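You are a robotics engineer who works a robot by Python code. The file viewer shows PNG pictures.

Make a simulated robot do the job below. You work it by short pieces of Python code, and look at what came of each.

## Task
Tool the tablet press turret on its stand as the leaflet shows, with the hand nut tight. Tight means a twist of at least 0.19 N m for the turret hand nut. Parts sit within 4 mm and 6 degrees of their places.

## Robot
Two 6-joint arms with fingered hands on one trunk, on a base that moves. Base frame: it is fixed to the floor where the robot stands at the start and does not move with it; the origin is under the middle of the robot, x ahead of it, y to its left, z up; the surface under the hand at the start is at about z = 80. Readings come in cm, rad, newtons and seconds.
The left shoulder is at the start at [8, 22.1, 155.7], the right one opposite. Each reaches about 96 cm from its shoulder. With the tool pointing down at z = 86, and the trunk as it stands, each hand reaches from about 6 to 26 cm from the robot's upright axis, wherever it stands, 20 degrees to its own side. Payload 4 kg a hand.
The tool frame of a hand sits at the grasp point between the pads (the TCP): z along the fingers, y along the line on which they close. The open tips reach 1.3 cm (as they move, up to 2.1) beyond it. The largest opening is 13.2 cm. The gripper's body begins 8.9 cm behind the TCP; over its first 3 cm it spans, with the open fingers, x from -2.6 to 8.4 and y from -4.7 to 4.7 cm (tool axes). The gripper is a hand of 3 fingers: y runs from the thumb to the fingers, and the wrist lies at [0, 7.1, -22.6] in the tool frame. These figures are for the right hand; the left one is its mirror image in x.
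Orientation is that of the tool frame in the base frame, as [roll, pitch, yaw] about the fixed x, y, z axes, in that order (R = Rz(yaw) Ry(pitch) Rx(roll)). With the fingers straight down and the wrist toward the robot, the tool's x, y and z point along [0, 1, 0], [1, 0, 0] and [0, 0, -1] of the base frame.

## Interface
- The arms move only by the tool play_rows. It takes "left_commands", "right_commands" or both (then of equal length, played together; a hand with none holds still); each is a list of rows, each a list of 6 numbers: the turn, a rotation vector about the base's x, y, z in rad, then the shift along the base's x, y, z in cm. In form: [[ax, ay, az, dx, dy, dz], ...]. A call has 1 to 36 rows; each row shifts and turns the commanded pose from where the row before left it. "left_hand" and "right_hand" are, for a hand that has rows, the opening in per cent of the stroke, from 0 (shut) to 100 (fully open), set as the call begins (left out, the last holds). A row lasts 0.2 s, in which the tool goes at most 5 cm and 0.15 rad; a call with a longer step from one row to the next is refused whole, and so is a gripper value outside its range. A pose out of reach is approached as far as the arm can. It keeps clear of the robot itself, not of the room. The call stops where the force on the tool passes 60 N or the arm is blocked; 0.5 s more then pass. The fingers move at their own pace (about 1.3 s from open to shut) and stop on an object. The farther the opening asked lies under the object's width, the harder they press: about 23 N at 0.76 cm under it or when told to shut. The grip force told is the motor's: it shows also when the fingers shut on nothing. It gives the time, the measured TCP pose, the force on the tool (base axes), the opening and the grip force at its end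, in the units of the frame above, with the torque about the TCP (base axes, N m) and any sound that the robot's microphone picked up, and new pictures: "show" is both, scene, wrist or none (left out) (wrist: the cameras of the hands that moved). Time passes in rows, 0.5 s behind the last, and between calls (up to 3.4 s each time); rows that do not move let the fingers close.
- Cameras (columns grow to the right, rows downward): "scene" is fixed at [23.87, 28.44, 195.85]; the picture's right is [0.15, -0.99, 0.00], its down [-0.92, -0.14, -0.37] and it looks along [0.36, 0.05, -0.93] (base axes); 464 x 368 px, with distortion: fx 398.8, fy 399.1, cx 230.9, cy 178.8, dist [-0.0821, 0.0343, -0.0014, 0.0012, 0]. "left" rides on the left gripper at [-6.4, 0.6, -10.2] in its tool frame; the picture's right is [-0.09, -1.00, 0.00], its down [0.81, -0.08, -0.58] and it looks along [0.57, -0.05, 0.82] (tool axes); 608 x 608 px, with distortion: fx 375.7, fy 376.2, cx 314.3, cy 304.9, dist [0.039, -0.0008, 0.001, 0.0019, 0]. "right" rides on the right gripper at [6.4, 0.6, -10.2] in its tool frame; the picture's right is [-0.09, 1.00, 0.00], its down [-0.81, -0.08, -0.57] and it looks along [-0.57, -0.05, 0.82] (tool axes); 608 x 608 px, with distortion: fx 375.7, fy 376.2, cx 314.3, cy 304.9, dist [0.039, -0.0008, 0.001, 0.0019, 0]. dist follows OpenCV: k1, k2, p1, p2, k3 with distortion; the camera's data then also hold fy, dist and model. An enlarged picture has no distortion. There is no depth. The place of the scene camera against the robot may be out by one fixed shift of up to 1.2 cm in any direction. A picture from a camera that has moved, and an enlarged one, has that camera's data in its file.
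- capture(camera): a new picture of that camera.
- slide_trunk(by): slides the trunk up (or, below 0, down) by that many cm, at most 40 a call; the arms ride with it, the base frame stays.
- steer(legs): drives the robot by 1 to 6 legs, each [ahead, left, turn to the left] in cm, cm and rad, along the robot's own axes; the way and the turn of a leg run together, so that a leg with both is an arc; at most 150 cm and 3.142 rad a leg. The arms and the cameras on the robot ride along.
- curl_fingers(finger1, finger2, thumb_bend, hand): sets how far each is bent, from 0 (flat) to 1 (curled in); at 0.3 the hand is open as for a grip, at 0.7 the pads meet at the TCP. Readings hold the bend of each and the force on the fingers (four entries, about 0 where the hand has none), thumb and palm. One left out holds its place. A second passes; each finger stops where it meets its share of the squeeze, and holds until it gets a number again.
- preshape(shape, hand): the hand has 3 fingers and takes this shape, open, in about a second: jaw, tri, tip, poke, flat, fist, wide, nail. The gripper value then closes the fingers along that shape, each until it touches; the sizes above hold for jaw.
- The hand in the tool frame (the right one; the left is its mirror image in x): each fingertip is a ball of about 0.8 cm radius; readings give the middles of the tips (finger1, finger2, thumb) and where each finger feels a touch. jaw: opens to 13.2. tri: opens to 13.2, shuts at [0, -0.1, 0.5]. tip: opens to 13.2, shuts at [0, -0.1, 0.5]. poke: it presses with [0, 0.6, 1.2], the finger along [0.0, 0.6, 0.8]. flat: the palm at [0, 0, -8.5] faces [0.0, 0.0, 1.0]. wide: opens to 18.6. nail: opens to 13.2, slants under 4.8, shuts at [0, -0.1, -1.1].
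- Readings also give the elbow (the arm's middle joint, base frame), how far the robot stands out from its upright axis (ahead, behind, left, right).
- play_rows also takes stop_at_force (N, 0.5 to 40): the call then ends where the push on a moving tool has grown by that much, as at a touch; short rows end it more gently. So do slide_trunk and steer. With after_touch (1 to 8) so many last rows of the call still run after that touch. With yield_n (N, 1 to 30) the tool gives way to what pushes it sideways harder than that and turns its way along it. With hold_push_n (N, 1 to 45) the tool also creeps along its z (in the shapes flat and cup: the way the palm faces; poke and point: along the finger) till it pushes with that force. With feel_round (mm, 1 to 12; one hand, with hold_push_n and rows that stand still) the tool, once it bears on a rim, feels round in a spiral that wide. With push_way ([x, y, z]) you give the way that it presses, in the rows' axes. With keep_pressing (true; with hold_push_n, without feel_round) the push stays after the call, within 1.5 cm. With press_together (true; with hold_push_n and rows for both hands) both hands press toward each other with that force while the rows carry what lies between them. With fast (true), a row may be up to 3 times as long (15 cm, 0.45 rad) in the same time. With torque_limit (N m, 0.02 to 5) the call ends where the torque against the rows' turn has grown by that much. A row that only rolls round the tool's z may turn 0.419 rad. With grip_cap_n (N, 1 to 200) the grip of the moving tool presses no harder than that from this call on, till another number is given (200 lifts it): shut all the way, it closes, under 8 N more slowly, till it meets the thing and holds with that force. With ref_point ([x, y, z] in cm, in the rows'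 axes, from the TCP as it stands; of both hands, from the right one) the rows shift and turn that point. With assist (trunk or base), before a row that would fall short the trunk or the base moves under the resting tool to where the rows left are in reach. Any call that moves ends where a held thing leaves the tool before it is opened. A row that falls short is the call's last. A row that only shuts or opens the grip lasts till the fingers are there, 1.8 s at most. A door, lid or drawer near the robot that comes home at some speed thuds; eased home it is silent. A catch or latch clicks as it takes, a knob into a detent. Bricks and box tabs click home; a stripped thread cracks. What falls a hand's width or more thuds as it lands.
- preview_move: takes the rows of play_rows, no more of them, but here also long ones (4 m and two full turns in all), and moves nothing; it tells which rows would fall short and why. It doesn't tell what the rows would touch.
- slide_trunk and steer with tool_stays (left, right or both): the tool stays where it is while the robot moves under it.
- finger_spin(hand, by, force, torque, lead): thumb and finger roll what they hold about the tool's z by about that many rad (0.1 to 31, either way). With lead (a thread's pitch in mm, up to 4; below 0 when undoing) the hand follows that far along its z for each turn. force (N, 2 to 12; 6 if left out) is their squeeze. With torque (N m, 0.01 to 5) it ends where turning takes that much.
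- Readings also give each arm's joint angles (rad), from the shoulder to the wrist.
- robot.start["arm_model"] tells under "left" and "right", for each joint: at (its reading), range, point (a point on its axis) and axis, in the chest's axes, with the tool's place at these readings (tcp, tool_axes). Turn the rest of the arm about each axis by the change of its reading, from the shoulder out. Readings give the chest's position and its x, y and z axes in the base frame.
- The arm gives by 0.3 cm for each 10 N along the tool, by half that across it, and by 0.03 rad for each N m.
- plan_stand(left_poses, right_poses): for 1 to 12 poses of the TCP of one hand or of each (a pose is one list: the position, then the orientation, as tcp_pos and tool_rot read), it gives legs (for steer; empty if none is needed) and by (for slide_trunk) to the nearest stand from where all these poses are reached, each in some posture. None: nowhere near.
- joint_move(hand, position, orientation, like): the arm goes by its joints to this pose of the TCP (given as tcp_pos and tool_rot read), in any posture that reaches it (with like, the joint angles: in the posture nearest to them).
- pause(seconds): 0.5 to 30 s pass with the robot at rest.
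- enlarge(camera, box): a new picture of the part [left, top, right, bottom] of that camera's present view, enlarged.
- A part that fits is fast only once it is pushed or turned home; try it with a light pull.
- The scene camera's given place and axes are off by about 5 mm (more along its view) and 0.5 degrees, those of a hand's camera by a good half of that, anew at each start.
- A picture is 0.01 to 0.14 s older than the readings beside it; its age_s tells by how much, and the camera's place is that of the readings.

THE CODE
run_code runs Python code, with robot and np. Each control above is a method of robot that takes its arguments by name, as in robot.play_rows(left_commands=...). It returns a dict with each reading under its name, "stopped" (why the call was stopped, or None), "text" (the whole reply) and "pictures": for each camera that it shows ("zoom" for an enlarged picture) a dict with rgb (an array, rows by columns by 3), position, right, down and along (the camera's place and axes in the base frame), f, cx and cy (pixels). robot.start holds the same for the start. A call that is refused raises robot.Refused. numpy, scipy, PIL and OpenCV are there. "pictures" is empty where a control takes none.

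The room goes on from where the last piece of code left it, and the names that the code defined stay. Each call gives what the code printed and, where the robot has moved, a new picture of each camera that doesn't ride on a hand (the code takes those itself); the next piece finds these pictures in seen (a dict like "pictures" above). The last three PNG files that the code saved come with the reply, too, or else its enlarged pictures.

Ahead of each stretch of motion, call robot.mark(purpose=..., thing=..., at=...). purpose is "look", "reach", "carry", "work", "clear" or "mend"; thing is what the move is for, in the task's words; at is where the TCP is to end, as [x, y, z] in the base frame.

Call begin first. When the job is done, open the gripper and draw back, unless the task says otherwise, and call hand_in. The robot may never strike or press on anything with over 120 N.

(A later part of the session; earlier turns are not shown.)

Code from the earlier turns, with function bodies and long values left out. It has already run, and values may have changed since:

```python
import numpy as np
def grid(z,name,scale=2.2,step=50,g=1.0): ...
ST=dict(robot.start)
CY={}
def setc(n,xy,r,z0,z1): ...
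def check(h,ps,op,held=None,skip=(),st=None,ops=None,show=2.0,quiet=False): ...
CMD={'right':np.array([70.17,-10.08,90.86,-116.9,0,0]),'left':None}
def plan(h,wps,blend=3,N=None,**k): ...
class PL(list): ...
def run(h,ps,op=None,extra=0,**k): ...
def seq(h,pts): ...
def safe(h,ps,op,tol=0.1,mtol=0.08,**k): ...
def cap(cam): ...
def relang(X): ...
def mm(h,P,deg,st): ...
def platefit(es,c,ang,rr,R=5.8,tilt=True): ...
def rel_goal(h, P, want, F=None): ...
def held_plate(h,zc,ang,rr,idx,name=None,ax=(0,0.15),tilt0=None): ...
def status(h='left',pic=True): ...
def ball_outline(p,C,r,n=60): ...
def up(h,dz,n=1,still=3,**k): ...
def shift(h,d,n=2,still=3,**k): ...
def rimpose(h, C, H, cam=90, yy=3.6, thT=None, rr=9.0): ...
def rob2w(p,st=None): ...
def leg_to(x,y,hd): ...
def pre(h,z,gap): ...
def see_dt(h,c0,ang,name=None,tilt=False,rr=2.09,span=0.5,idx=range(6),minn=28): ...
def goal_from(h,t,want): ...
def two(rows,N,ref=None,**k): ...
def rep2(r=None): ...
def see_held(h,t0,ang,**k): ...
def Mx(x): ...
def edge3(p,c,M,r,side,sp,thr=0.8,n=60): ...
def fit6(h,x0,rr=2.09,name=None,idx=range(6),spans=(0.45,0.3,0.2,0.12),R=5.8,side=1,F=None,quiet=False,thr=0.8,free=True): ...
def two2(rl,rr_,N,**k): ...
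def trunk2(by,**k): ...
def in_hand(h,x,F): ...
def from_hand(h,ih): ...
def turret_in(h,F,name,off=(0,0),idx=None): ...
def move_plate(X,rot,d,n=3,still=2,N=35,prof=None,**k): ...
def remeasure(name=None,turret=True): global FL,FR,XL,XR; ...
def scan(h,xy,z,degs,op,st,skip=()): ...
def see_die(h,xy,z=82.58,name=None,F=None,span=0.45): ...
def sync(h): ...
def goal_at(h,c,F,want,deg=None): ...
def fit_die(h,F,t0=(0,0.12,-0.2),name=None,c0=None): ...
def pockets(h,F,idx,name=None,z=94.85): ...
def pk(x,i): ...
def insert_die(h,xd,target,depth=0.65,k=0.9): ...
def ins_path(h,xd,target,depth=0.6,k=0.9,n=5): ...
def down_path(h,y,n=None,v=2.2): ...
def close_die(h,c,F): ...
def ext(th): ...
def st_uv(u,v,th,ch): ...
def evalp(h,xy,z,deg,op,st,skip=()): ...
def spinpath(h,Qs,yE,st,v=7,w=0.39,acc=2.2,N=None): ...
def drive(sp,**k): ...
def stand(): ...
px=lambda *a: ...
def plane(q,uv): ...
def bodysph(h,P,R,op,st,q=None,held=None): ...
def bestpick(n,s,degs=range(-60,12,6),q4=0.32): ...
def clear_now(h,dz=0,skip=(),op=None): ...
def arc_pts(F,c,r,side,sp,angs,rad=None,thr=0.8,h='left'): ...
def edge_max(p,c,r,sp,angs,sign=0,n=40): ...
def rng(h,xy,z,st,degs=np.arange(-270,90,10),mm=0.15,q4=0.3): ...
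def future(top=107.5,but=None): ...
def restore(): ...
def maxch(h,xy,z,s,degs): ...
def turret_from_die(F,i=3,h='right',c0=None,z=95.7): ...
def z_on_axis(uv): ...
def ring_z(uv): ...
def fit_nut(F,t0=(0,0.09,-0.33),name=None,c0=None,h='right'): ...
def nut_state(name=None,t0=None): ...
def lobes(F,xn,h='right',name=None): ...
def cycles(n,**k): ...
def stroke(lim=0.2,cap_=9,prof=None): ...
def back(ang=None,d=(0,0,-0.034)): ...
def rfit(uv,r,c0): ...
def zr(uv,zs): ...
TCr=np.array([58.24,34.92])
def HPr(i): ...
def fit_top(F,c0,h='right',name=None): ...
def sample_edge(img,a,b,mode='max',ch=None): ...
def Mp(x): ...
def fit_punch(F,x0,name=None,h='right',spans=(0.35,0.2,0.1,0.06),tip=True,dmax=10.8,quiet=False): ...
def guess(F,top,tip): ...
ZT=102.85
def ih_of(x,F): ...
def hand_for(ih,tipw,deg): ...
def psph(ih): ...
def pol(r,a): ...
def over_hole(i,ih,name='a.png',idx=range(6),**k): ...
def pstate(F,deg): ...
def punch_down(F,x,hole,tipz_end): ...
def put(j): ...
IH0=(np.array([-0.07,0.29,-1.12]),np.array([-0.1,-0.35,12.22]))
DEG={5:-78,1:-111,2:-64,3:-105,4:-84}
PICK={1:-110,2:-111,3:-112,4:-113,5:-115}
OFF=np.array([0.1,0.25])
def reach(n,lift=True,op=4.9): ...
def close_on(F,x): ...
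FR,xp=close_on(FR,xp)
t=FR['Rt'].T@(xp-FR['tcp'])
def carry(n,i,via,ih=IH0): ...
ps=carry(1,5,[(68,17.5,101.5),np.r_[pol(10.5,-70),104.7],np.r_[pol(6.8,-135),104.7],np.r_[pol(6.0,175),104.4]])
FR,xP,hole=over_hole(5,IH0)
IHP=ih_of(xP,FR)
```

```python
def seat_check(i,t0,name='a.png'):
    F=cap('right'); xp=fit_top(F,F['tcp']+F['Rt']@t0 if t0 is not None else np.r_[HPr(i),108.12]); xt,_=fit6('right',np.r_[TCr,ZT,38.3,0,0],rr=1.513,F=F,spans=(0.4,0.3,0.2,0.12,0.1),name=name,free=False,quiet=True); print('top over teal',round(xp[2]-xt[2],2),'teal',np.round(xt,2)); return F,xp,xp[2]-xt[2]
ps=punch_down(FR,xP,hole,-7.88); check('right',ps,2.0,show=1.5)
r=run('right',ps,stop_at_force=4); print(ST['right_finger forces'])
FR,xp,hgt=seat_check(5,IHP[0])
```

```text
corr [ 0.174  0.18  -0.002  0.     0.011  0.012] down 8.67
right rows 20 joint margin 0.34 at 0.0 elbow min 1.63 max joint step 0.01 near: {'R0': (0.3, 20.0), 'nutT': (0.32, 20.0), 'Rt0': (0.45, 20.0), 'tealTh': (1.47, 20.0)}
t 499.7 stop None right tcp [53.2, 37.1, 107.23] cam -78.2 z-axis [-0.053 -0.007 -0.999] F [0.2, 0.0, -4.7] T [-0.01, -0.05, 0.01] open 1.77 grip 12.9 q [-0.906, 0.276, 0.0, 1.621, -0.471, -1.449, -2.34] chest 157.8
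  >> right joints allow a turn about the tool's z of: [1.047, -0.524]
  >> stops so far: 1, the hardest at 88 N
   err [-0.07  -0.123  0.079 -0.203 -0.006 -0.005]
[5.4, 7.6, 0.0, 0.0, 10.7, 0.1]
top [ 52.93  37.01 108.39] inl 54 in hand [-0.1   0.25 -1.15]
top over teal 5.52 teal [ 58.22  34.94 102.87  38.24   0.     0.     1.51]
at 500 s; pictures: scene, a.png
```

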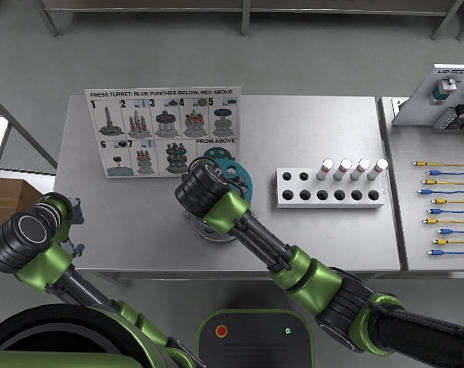

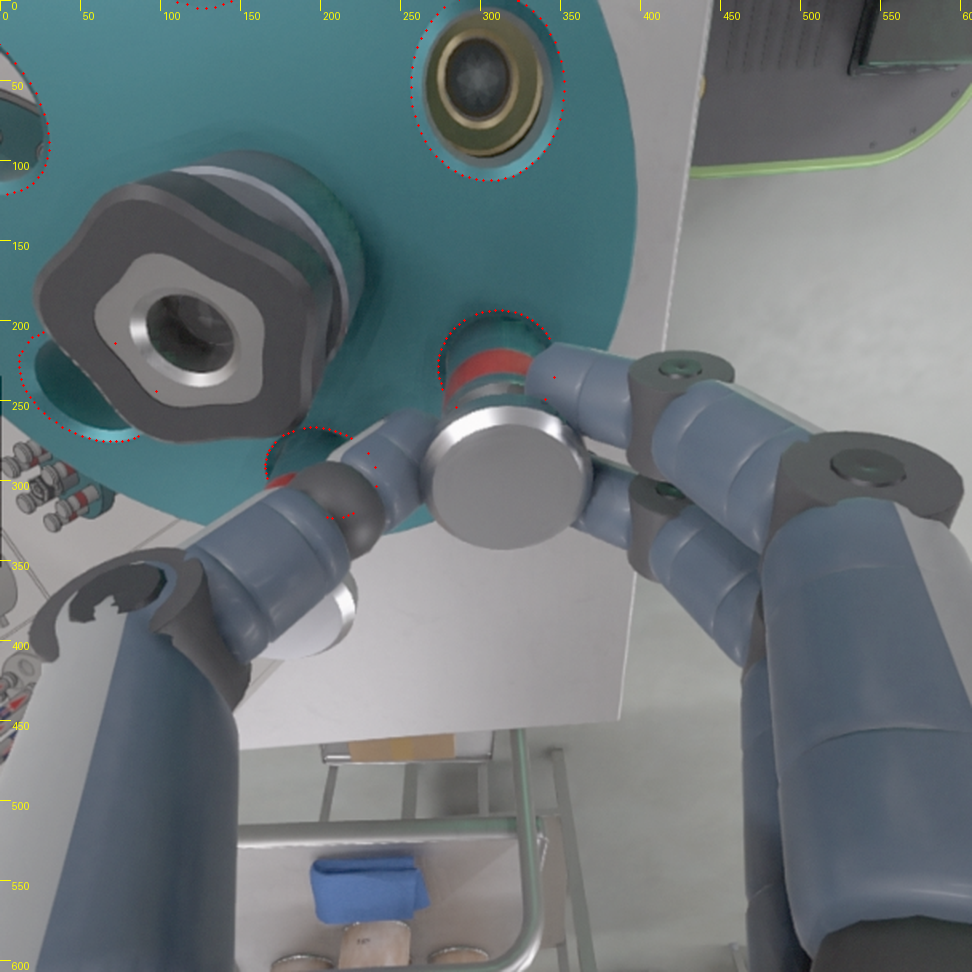

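```python
def release(i,op=3.6,name='a.png'):
    c=CMD['right'].copy(); robot.mark(purpose='clear',thing='red punch',at=[float(c[0]),float(c[1]),111.0])
    dz=111.0-c[2]; ps=seq('right',[c,c+[0,0,0.2*dz,0,0,0],c+[0,0,0.55*dz,0,0,0],c+[0,0,dz,0,0,0]]); r=run('right',ps,op); put(i)
    print([l for l in r['text'].split('\n') if 'sound' in l]); return seat_check(i,None,name)
FR,xp,hgt=release(5); assert abs(hgt-5.27)<0.12
FR,xp=reach(2,lift=False); grid(FR,'b.png',1.1)
```

```text
t 501.9 stop None right tcp [53.11, 37.2, 111.19] cam -78.2 z-axis [-0.053 -0.007 -0.999] F [0.8, 0.0, -0.2] T [0.02, 0.0, 0.0] open 3.69 grip 0.2 q [-0.908, 0.304, 0.0, 1.698, -0.468, -1.543, -2.386] chest 157.72
  >> right joints allow a turn about the tool's z of: [0.873, -0.524]
  >> stops so far: 1, the hardest at 88 N
   err [-0.16  -0.023  0.19  -0.203 -0.006 -0.005]
[]
top [ 52.84  37.15 108.24] inl 68 in hand [-0.14 -0.02  2.93]
top over teal 5.27 teal [ 58.22  34.99 102.98  38.2    0.     0.     1.51]
right rows 16 joint margin 0.43 at 3.0 elbow min 1.27 max joint step 0.09 near: {'r2': (0.77, 16.0)}
t 505.4 stop None right tcp [73.75, 6.43, 93.16] cam -110.9 z-axis [-0.047  0.007 -0.999] F [-0.5, 0.2, -0.6] T [0.0, 0.01, 0.0] open 4.85 grip 0.1 q [-0.164, 0.236, 0.0, 1.265, -0.469, -1.021, -2.314] chest 157.88
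  >> right joints allow a turn about the tool's z of: [2.094, -0.349]
  >> stops so far: 1, the hardest at 88 N
   err [-0.139 -0.062  0.117  0.062 -0.008  0.002]
top [73.6   6.55 94.09] inl 59 in hand [-0.13  0.2  -0.87]
at 505 s; pictures: scene, a.png, b.png
```

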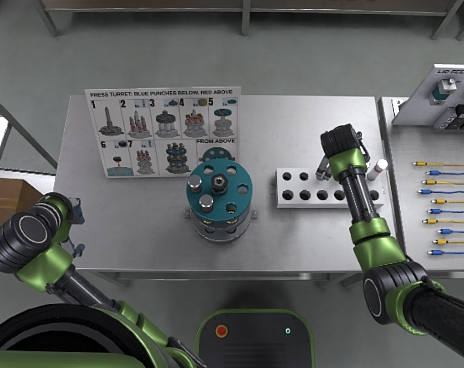

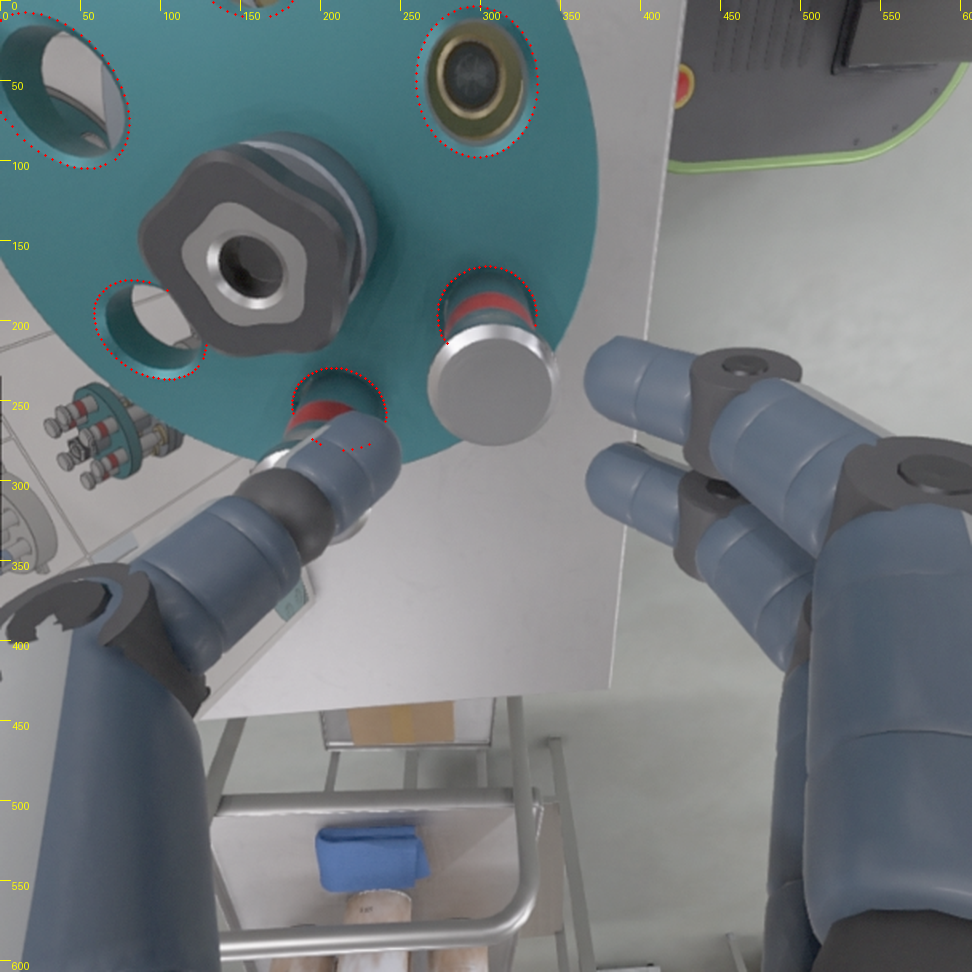

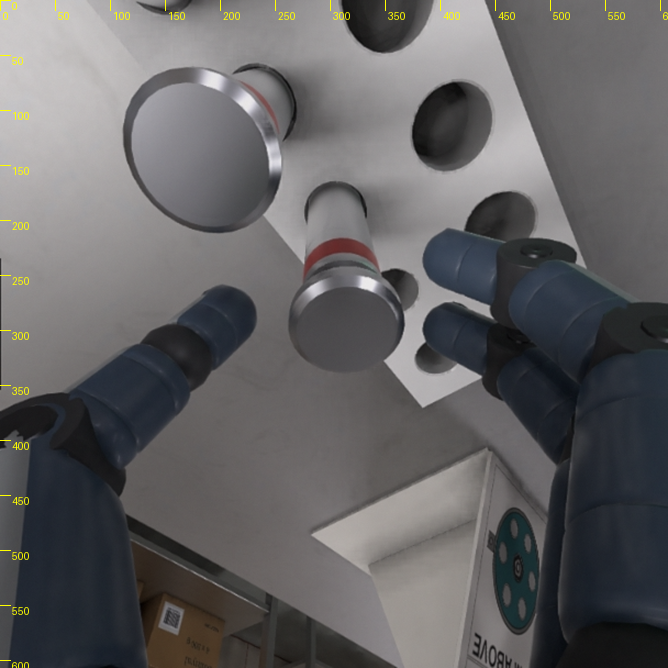

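```python
def grab_and_carry(n,i,via):
    global FR,xp,xP,hole,IHP
    FR,xp=close_on(FR,xp); t=FR['Rt'].T@(xp-FR['tcp']); assert 1.6<ST['right_opening']<2.2 and ST['right_grip_force']>6 and -1.3<t[2]<-0.9
    ps=carry(n,i,via); m,d=check('right',PL(ps[4:]),2.0,held=psph(IH0),quiet=True); assert m>0.15 and d>0.6,(m,d)
    k=np.argmax(ps.Y[:,2]>ps.Y[0,2]+4.5); assert np.linalg.norm(ps.Y[k,:2]-ps.Y[0,:2])<0.35
    robot.mark(purpose='carry',thing='red punch',at=[float(HPr(i)[0]),float(HPr(i)[1]),107.3])
    r=run('right',ps); FR,xP,hole=over_hole(i,IH0); IHP=ih_of(xP,FR)
grab_and_carry(2,1,[(70.5,16,100),np.r_[pol(11,-20),104.7],np.r_[pol(6.4,28),104.5]])
```

```text
corr [ 0.093  0.032 -0.211  0.     0.006 -0.001]
t 506.8 stop None right tcp [74.04, 6.46, 92.88] cam -111.0 z-axis [-0.047  0.017 -0.999] F [0.7, 0.6, -0.3] T [0.0, -0.01, -0.01] open 1.98 grip 13.1 q [-0.159, 0.237, 0.0, 1.255, -0.464, -1.007, -2.311] chest 157.87
  >> right joints allow a turn about the tool's z of: [1.92, -0.349]
  >> stops so far: 1, the hardest at 88 N
   err [ 0.058 -0.065  0.048  0.017 -0.004  0.002]
[5.3, 5.8, 0.1, 0.1, 10.2, 0.0] [[1.2, 1.69, 0.38], [-1.25, 1.67, 0.51], [0.0, -1.64, 0.35]]
top [73.61  6.45 93.96] inl 62 in hand [-0.06  0.35 -1.17]
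right rows 16 joint margin 0.25 at 15.0 elbow min 1.4 max joint step 0.09 near: {'rack': (0.32, 0.0), 'tealT': (0.71, 16.0), 'nutT': (2.41, 16.0), 'tealTh': (2.49, 16.0)}
t 511.0 stop None right tcp [62.9, 38.22, 115.93] cam -110.8 z-axis [-0.043  0.011 -0.999] F [0.3, 0.0, -3.8] T [0.01, -0.01, -0.01] open 1.93 grip 13.4 q [-0.798, 0.583, 0.0, 1.4, -0.642, -1.749, -2.023] chest 157.77
  >> right joints allow a turn about the tool's z of: [0.524, -1.047]
  >> stops so far: 1, the hardest at 88 N
   err [-0.086 -0.143  0.107  0.184 -0.004 -0.002]
top [ 62.55  38.53 116.92] tilt [-0.039 -0.006] tip [ 62.63  38.01 103.57] | in hand [-0.15  0.35 -1.07] [ 0.25 -0.51 12.25] inl ['c29/45', 'c13/14', 's17/17', 's9/18', 'c11/14']
right centre [ 58.21  35.   102.77] ang 38.17 tilt [0. 0.] r 1.514 inl [32, 39, 42, 56] | in hand [ 4.63  2.5  13.2 ] [0.004 0.045]
hole [ 62.77  38.58 102.77] tip->hole [ 0.14  0.58 -0.8 ] top->hole [0.22 0.06]
at 511 s; pictures: scene, a.png
```

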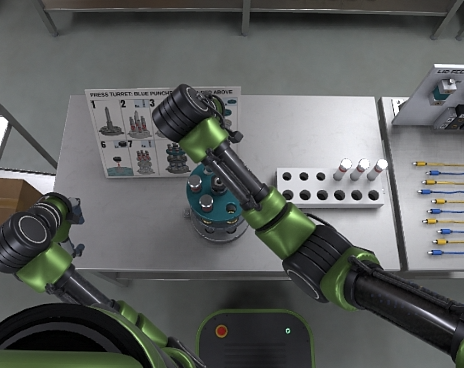

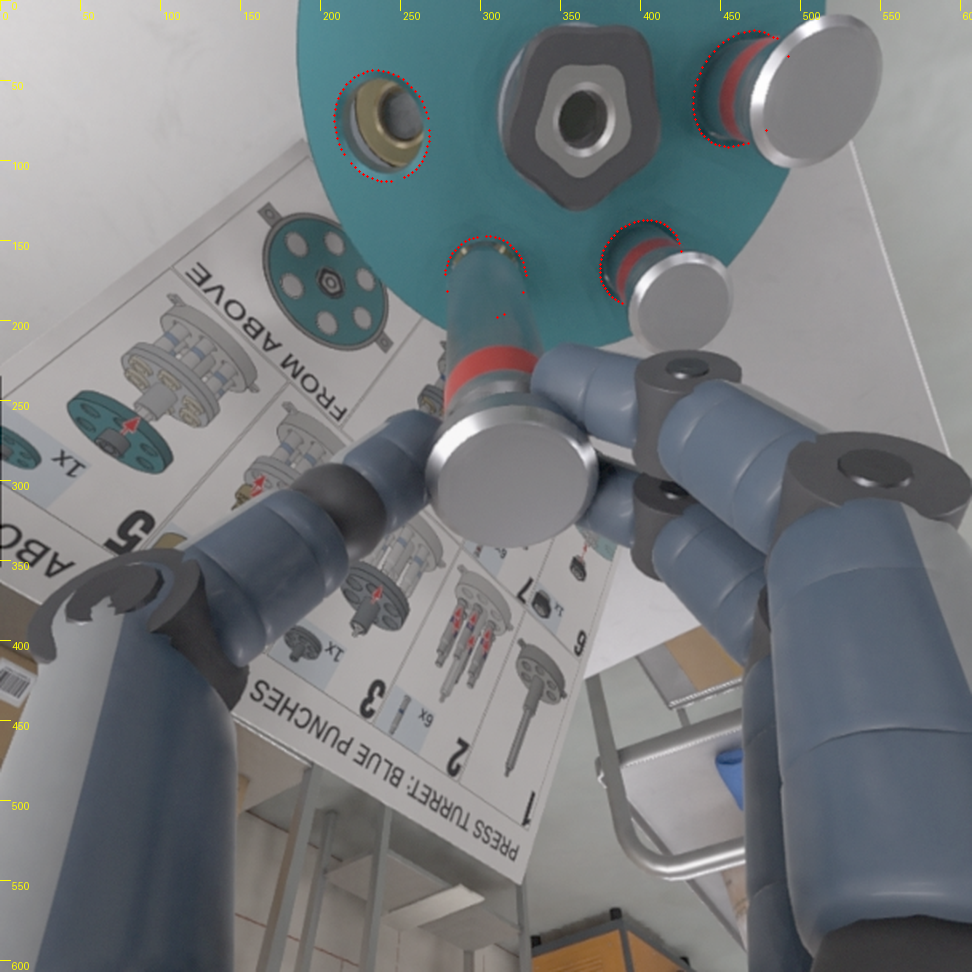

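```python
x1=fit_punch(FR,xP,'a.png'); x2=fit_punch(FR,guess(FR,*IH0),tip=False); x3=fit_punch(FR,x1,spans=(0.12,0.08,0.06,0.05),name='b.png')
```

```text
top [ 62.55  38.52 116.92] tilt [-0.038 -0.006] tip [ 62.63  38.01 103.57] | in hand [-0.15  0.35 -1.08] [ 0.25 -0.51 12.24] inl ['c32/45', 'c13/13', 's17/17', 's10/18', 'c12/14']
top [ 62.54  38.48 116.96] tilt [-0.024 -0.009] tip [ 62.66  38.15 103.61] | in hand [-0.1   0.35 -1.12] [ 0.1  -0.48 12.21] inl ['c44/46', 'c13/13', 's17/17', 's18/18']
top [ 62.55  38.52 116.92] tilt [-0.039 -0.006] tip [ 62.63  38.01 103.57] | in hand [-0.15  0.35 -1.07] [ 0.25 -0.51 12.25] inl ['c34/46', 'c14/14', 's17/17', 's10/17', 'c12/13']
at 511 s; pictures: a.png, b.png
```

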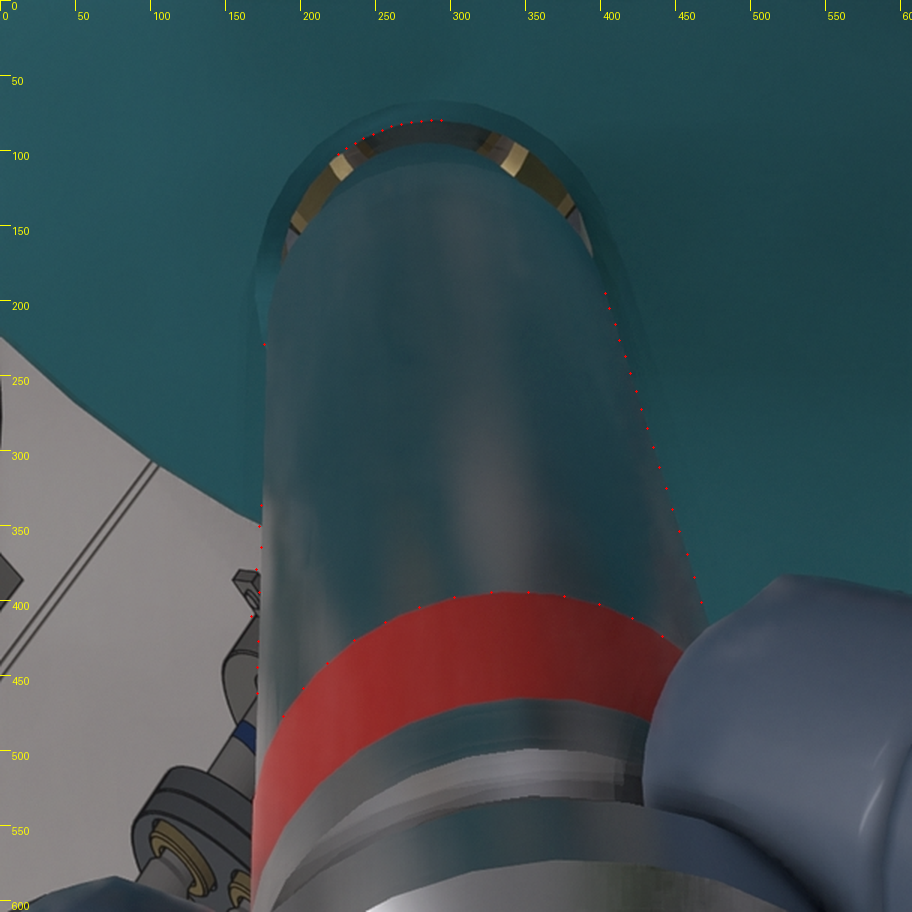

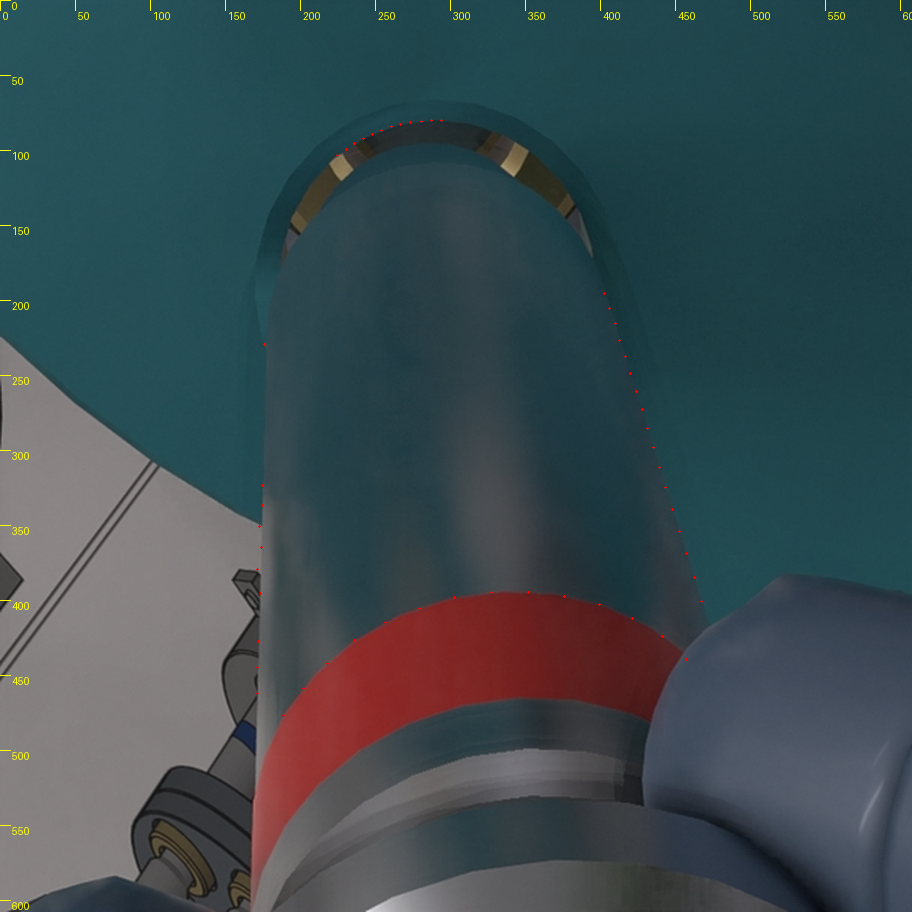

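```python
def over_hole(i,ih,name='a.png',idx=range(6)):
    F=cap('right'); x=fit_punch(F,guess(F,*ih),tip=False); x=fit_punch(F,x,spans=(0.07,0.05)); xt,_=fit6('right',np.r_[TCr,ZT,38.3,0,0],rr=1.513,F=F,spans=(0.45,0.3,0.2,0.12,0.1),name=name,idx=idx,free=False)
    hole=xt[:3]+Mx(xt)@(5.8*np.array([np.cos(np.radians(60-60*i)),np.sin(np.radians(60-60*i)),0])); tipw=x[:3]+Mp(x)@[0,0,-13.36]
    print('hole',np.round(hole,2),'tip->hole',np.round(hole-tipw,2),'top->hole',np.round((hole-x[:3])[:2],2)); return F,x,hole
xP=fit_punch(FR,x2,spans=(0.07,0.05)); IHP=ih_of(xP,FR); assert np.linalg.norm(xP[3:]-x2[3:])<0.008
ps=punch_down(FR,xP,hole,-7.68); check('right',ps,2.0,show=1.5)
r=run('right',ps,stop_at_force=4); print(ST['right_finger forces'])
FR,xp,hgt=seat_check(1,IHP[0])
```

```text
top [ 62.54  38.48 116.96] tilt [-0.024 -0.009] tip [ 62.66  38.15 103.61] | in hand [-0.1   0.34 -1.12] [ 0.1  -0.48 12.21] inl ['c45/45', 'c14/14', 's18/18', 's18/18', 'c16/16']
corr [ 0.224  0.135 -0.002  0.     0.024  0.009] down 8.52
right rows 19 joint margin 0.25 at 0.0 elbow min 1.24 max joint step 0.02 near: {'R0': (0.62, 19.0), 'Rt0': (0.8, 19.0), 'nutT': (0.92, 19.0)}
t 515.2 stop None right tcp [63.17, 38.33, 107.27] cam -110.9 z-axis [-0.051  0.037 -0.998] F [-0.1, 0.2, -4.4] T [-0.01, -0.01, -0.02] open 1.78 grip 12.5 q [-0.785, 0.531, 0.0, 1.237, -0.609, -1.56, -1.892] chest 157.77
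  >> right joints allow a turn about the tool's z of: [0.873, -1.047]
  >> stops so far: 1, the hardest at 88 N
   err [-0.04  -0.168 -0.034  0.103 -0.003 -0.004]
[5.8, 7.0, 0.1, 0.0, 10.4, 0.0]
top [ 62.86  38.5  108.51] inl 64 in hand [-0.08  0.31 -1.13]
top over teal 5.65 teal [ 58.24  35.02 102.86  38.23   0.     0.     1.51]
at 515 s; pictures: scene, a.png
```

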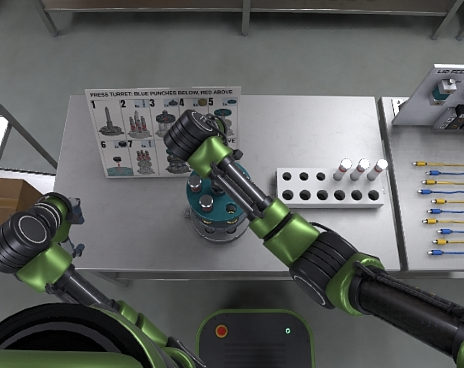

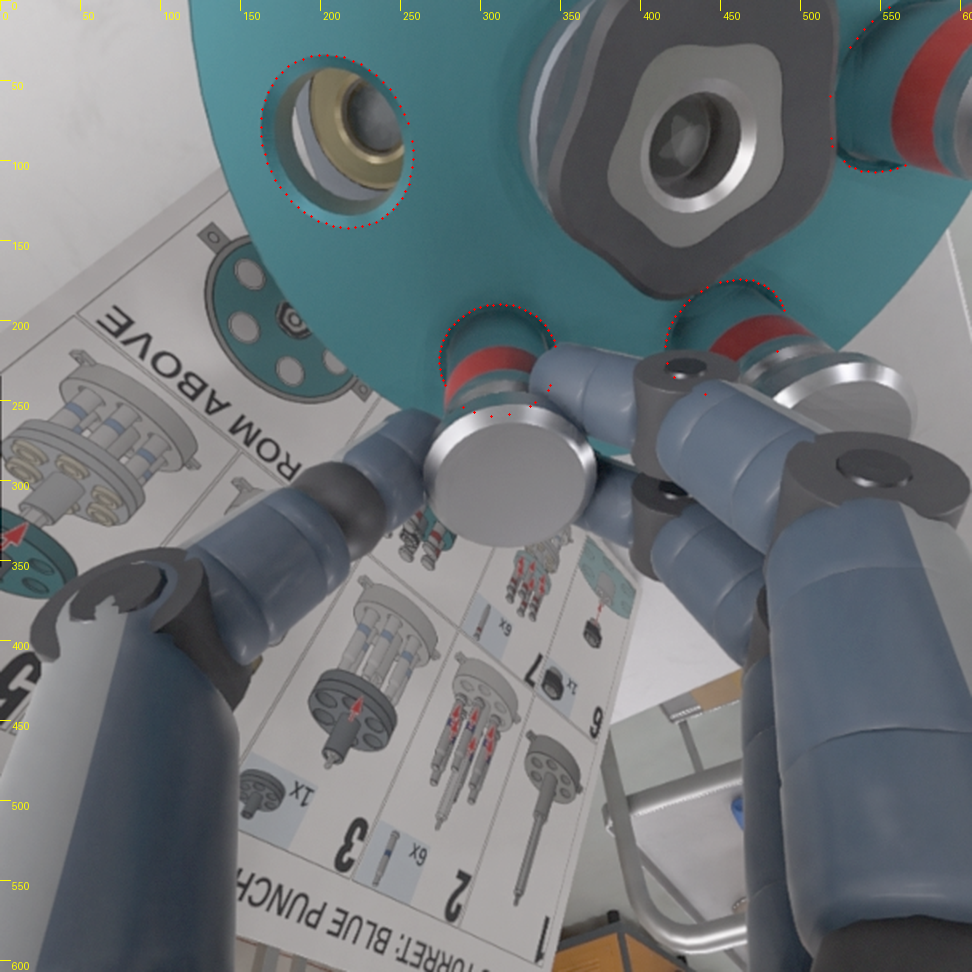

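```python
FR,xp,hgt=release(1); assert abs(hgt-5.27)<0.12
FR,xp=reach(3,lift=False); grid(FR,'b.png',1.1)
```

```text
t 517.4 stop None right tcp [63.05, 38.38, 111.07] cam -111.0 z-axis [-0.051  0.037 -0.998] F [0.4, 0.6, 0.2] T [0.02, -0.03, -0.04] open 3.69 grip 0.0 q [-0.785, 0.548, 0.0, 1.316, -0.609, -1.639, -1.948] chest 157.77
  >> right joints allow a turn about the tool's z of: [0.698, -1.047]
  >> stops so far: 1, the hardest at 88 N
   err [-0.16  -0.118  0.07  -0.011 -0.002 -0.004]
[]
top [ 62.78  38.66 108.13] inl 71 in hand [-0.1   0.21  2.95]
top over teal 5.27 teal [ 58.26  35.04 102.86  38.16   0.     0.     1.51]
right rows 16 joint margin 0.34 at 3.0 elbow min 1.29 max joint step 0.1 near: {'r3': (0.78, 16.0)}
t 520.9 stop None right tcp [74.45, 1.16, 93.13] cam -111.7 z-axis [-0.045  0.01  -0.999] F [-0.5, -0.1, 0.5] T [0.02, 0.0, 0.01] open 4.92 grip 0.1 q [-0.051, 0.218, 0.0, 1.286, -0.419, -0.981, -2.419] chest 157.94
  >> right joints allow a turn about the tool's z of: [2.269, -0.349]
  >> stops so far: 1, the hardest at 88 N
   err [-0.223 -0.199  0.087  0.264 -0.005 -0.   ]
top [74.42  1.38 93.94] inl 64 in hand [-0.24  0.23 -0.93]
at 521 s; pictures: scene, a.png, b.png
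```

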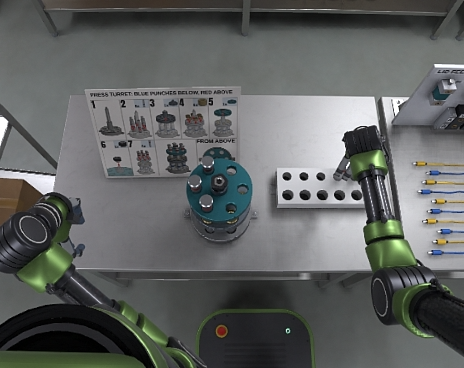

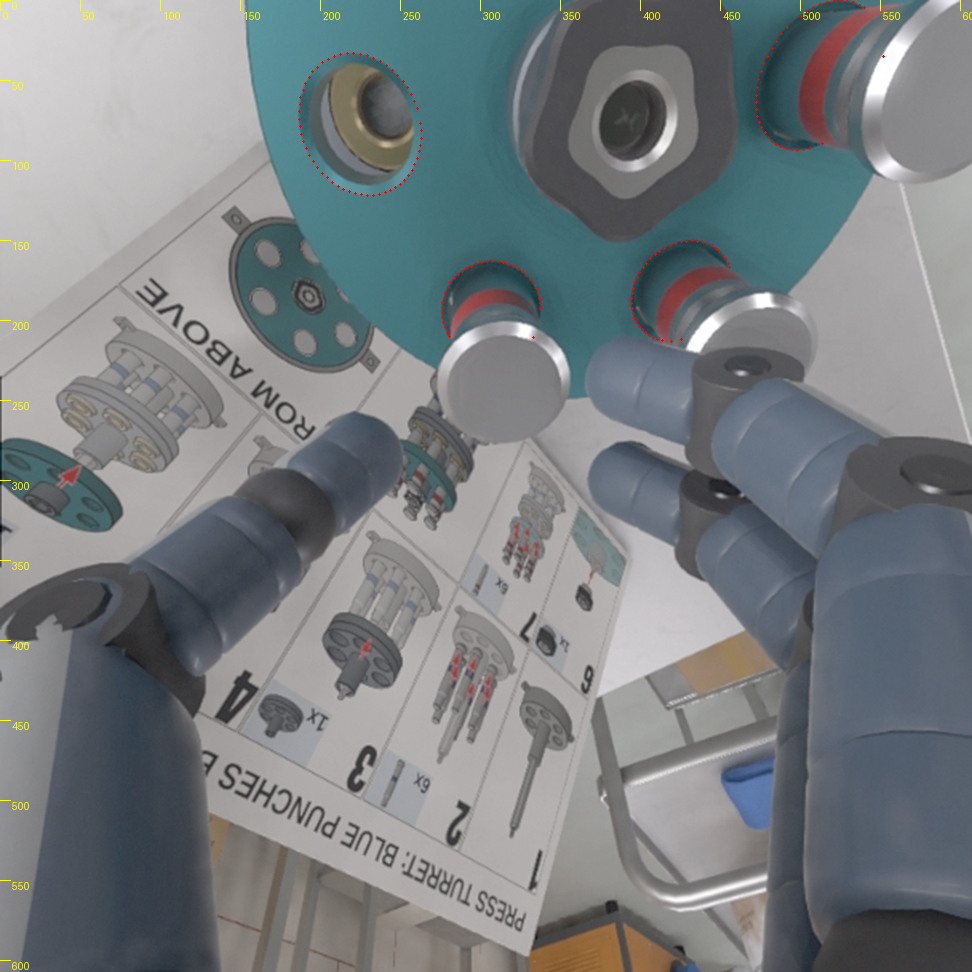

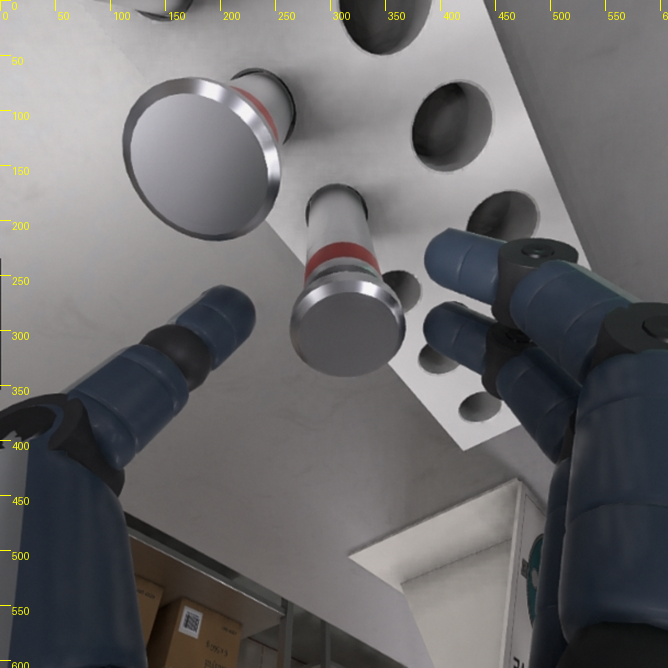

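```python
IH0=(np.array([-0.09,0.31,-1.12]),np.array([-0.04,-0.4,12.22]))
def carry(n,i,via,ih=None):
    ih=ih or IH0; setc('r%d'%n,(0,0),0.1,0,1); c=CMD['right'].copy(); yE=hand_for(ih,np.r_[HPr(i),ZT+0.75],DEG[i])
    wps=[c+[0,0,8,0,0,0]]; L=np.cumsum([np.linalg.norm(np.array(b[:2])-np.array(a[:2])) for a,b in zip([c]+via,via+[yE])])
    for p_,l in zip(via,L): wps.append(hand_for(ih,p_,c[3]+(DEG[i]-c[3])*(l/L[-1])**1.15))
    ps=plan('right',wps+[yE],blend=3.0,v=4.0,acc=0.8); check('right',PL(ps[3:]),2.0,held=psph(ih),show=2.5); return ps
DEG[2]=-65
grab_and_carry(3,2,[(70.5,14,99),np.r_[pol(10.5,-42),104.7],np.r_[pol(6.6,-26),104.5]])
```

```text
corr [ 0.123  0.127 -0.151  0.     0.011  0.003]
t 522.8 stop None right tcp [74.66, 1.43, 92.86] cam -111.9 z-axis [-0.047  0.021 -0.999] F [-0.2, 0.2, -0.3] T [0.03, 0.0, 0.0] open 1.98 grip 12.6 q [-0.051, 0.223, 0.0, 1.276, -0.41, -0.976, -2.417] chest 157.94
  >> right joints allow a turn about the tool's z of: [2.094, -0.349]
  >> stops so far: 1, the hardest at 88 N
   err [-0.136 -0.056 -0.032  0.104 -0.006 -0.001]
[4.6, 6.2, 0.1, 0.0, 10.0, 0.0] [[1.21, 1.78, 0.41], [-1.22, 1.66, 0.5], [-0.03, -1.6, 0.35]]
top [74.32  1.32 93.97] inl 62 in hand [-0.07  0.3  -1.12]
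right rows 15 joint margin 0.18 at 15.0 elbow min 1.4 max joint step 0.08 near: {'rack': (0.15, 0.0), 'tealT': (0.72, 15.0), 'nutT': (2.47, 15.0)}
t 527.5 stop None right tcp [63.83, 32.8, 115.82] cam -65.0 z-axis [-0.048 -0.02  -0.999] F [-0.1, -0.1, -5.6] T [0.0, -0.02, 0.01] open 1.93 grip 13.0 q [-0.656, 0.398, 0.0, 1.705, -0.222, -1.487, -2.82] chest 157.74
  >> right joints allow a turn about the tool's z of: [1.222, -0.175]
  >> stops so far: 1, the hardest at 88 N
   err [-0.061 -0.003 -0.004 -0.028 -0.001 -0.002]
top [ 63.54  32.6  116.86] tilt [-0.011 -0.011] tip [ 63.69  32.46 103.5 ] | in hand [-0.08  0.32 -1.13] [ 0.12 -0.41 12.21] inl ['c41/45', 'c13/13', 's18/18', 's17/17']
top [ 63.54  32.6  116.86] tilt [-0.01  -0.011] tip [ 63.68  32.46 103.5 ] | in hand [-0.08  0.32 -1.13] [ 0.12 -0.41 12.21] inl ['c43/43', 'c13/13', 's17/17', 's18/18', 'c16/16']
right centre [ 58.34  34.95 102.73] ang 38.19 tilt [ 0. -0.] r 1.518 inl [15, 4, 8, 46, 57, 37] | in hand [-4.39  3.35 13.17] [-0.001  0.049]
hole [ 63.73  32.8  102.73] tip->hole [ 0.04  0.33 -0.77] top->hole [0.18 0.2 ]
at 527 s; pictures: scene, a.png
```

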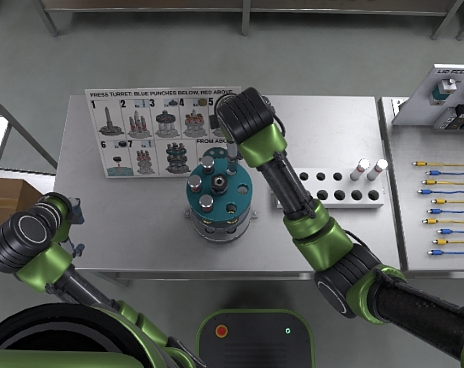

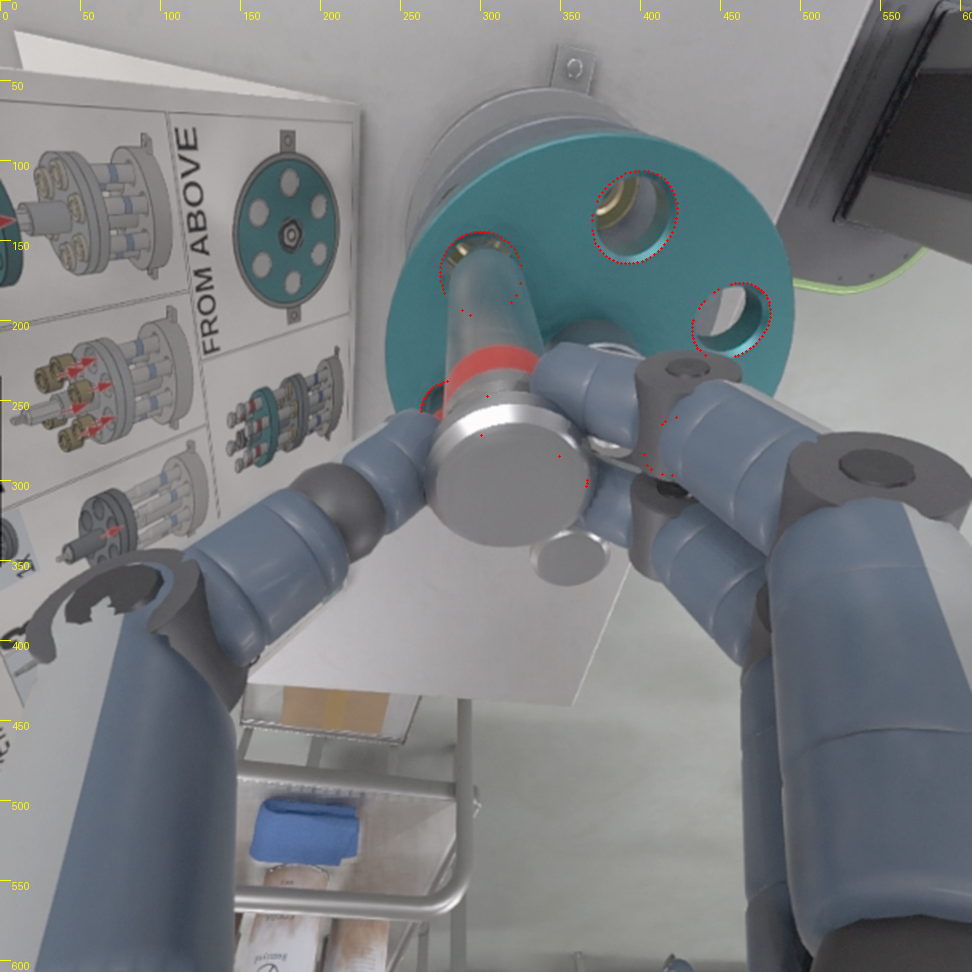

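```python
ps=punch_down(FR,xP,hole,-7.85); check('right',ps,2.0,show=1.5); check('right',PL(ps[-2:]),3.6,show=1.5)
r=run('right',ps,stop_at_force=4); print(ST['right_finger forces'])
FR,xp,hgt=seat_check(2,IHP[0],'b.png'); assert hgt<5.8
FR,xp,hgt=release(2)
```

```text
corr [ 0.169  0.21  -0.001  0.     0.01   0.01 ] down 8.62
right rows 20 joint margin 0.18 at 0.0 elbow min 1.54 max joint step 0.01 near: {'nutT': (0.33, 20.0)}
right rows 1 joint margin 0.22 at 0.0 elbow min 1.54 max joint step 0.01 near: {'nutT': (0.3, 1.0), 'tealTh': (1.22, 1.0)}
t 531.9 stop None right tcp [63.98, 32.91, 107.32] cam -65.0 z-axis [-0.057 -0.012 -0.998] F [1.1, -0.2, -4.6] T [0.01, -0.02, -0.02] open 1.87 grip 12.3 q [-0.651, 0.339, 0.0, 1.536, -0.216, -1.267, -2.772] chest 157.74
  >> right joints allow a turn about the tool's z of: [1.571, -0.175]
  >> stops so far: 1, the hardest at 88 N
   err [-0.081 -0.103  0.114 -0.01  -0.003 -0.003]
[4.9, 7.0, 0.0, 0.1, 9.8, 0.0]
top [ 63.67  32.8  108.46] inl 58 in hand [-0.05  0.27 -1.16]
top over teal 5.6 teal [ 58.18  34.99 102.86  38.11   0.01   0.     1.52]
t 534.2 stop None right tcp [63.86, 32.96, 111.17] cam -65.0 z-axis [-0.057 -0.012 -0.998] F [0.3, 0.3, 0.2] T [-0.01, -0.01, -0.02] open 3.84 grip 0.1 q [-0.651, 0.363, 0.0, 1.613, -0.211, -1.368, -2.793] chest 157.92
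  >> right joints allow a turn about the tool's z of: [1.396, -0.175]
  >> stops so far: 1, the hardest at 88 N
   err [-0.201 -0.053  0.17  -0.01  -0.003 -0.003]
[]
top [ 63.47  32.76 108.12] inl 70 in hand [0.02 0.1  3.06]
top over teal 5.26 teal [ 58.13  34.94 102.85  38.29   0.    -0.     1.51]
at 534 s; pictures: scene, b.png, a.png
```

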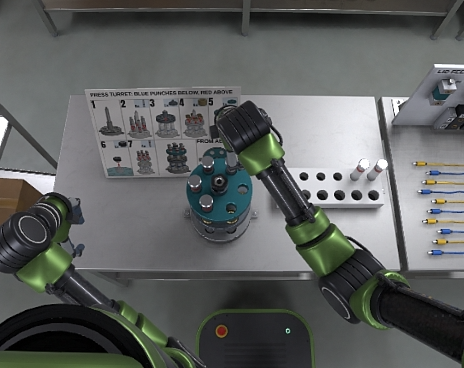

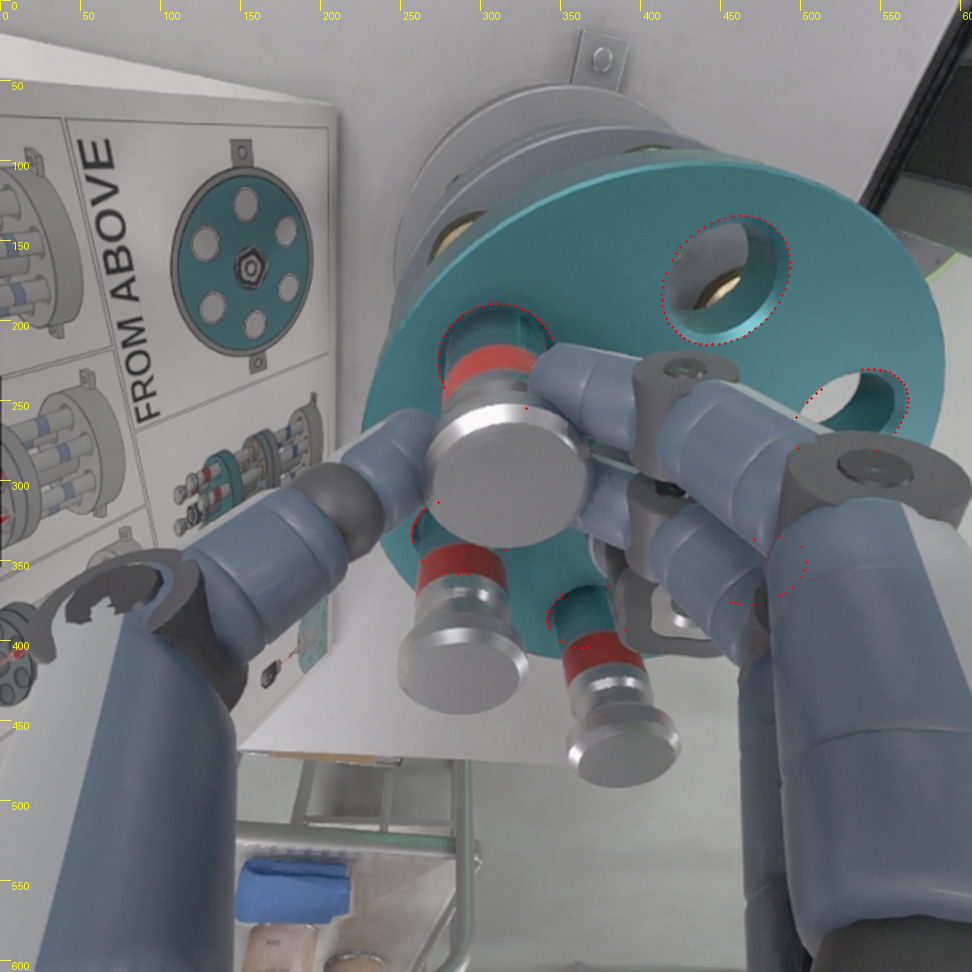

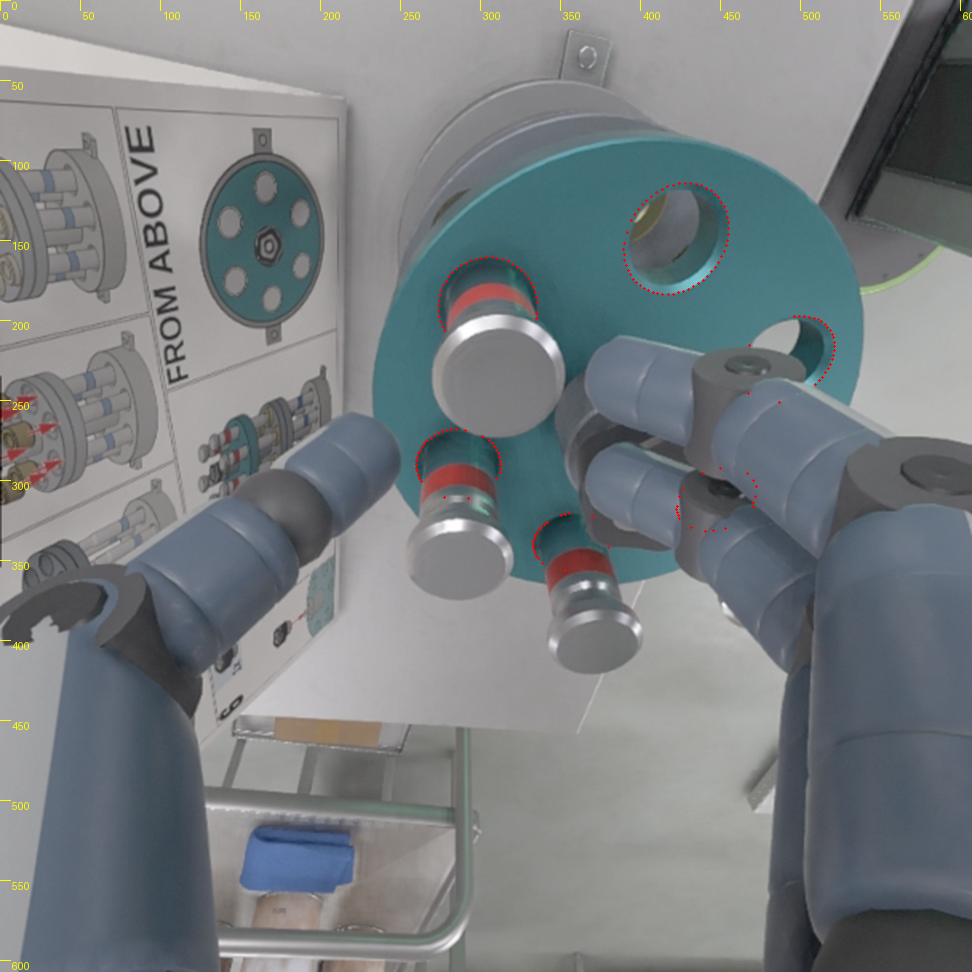

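```python
assert abs(hgt-5.27)<0.12
OFF=np.array([0.18,0.33]); DEG[3]=-102
FR,xp=reach(4,lift=False); grid(FR,'b.png',1.1)
```

```text
right rows 16 joint margin 0.21 at 0.0 elbow min 1.28 max joint step 0.09 near: {'r4': (0.7, 16.0)}
t 538.5 stop None right tcp [75.31, -3.77, 92.99] cam -112.8 z-axis [-0.043  0.023 -0.999] F [0.5, -0.2, -0.6] T [0.01, 0.02, -0.05] open 4.94 grip 0.1 q [0.061, 0.22, 0.0, 1.281, -0.356, -0.941, -2.522] chest 157.79
  >> right joints allow a turn about the tool's z of: [2.094, -0.349]
  >> stops so far: 1, the hardest at 88 N
   err [-0.227 -0.057 -0.054  0.192 -0.001 -0.005]
top [75.26 -3.84 93.92] inl 61 in hand [-0.07  0.19 -1.04]
at 538 s; pictures: scene, b.png
```

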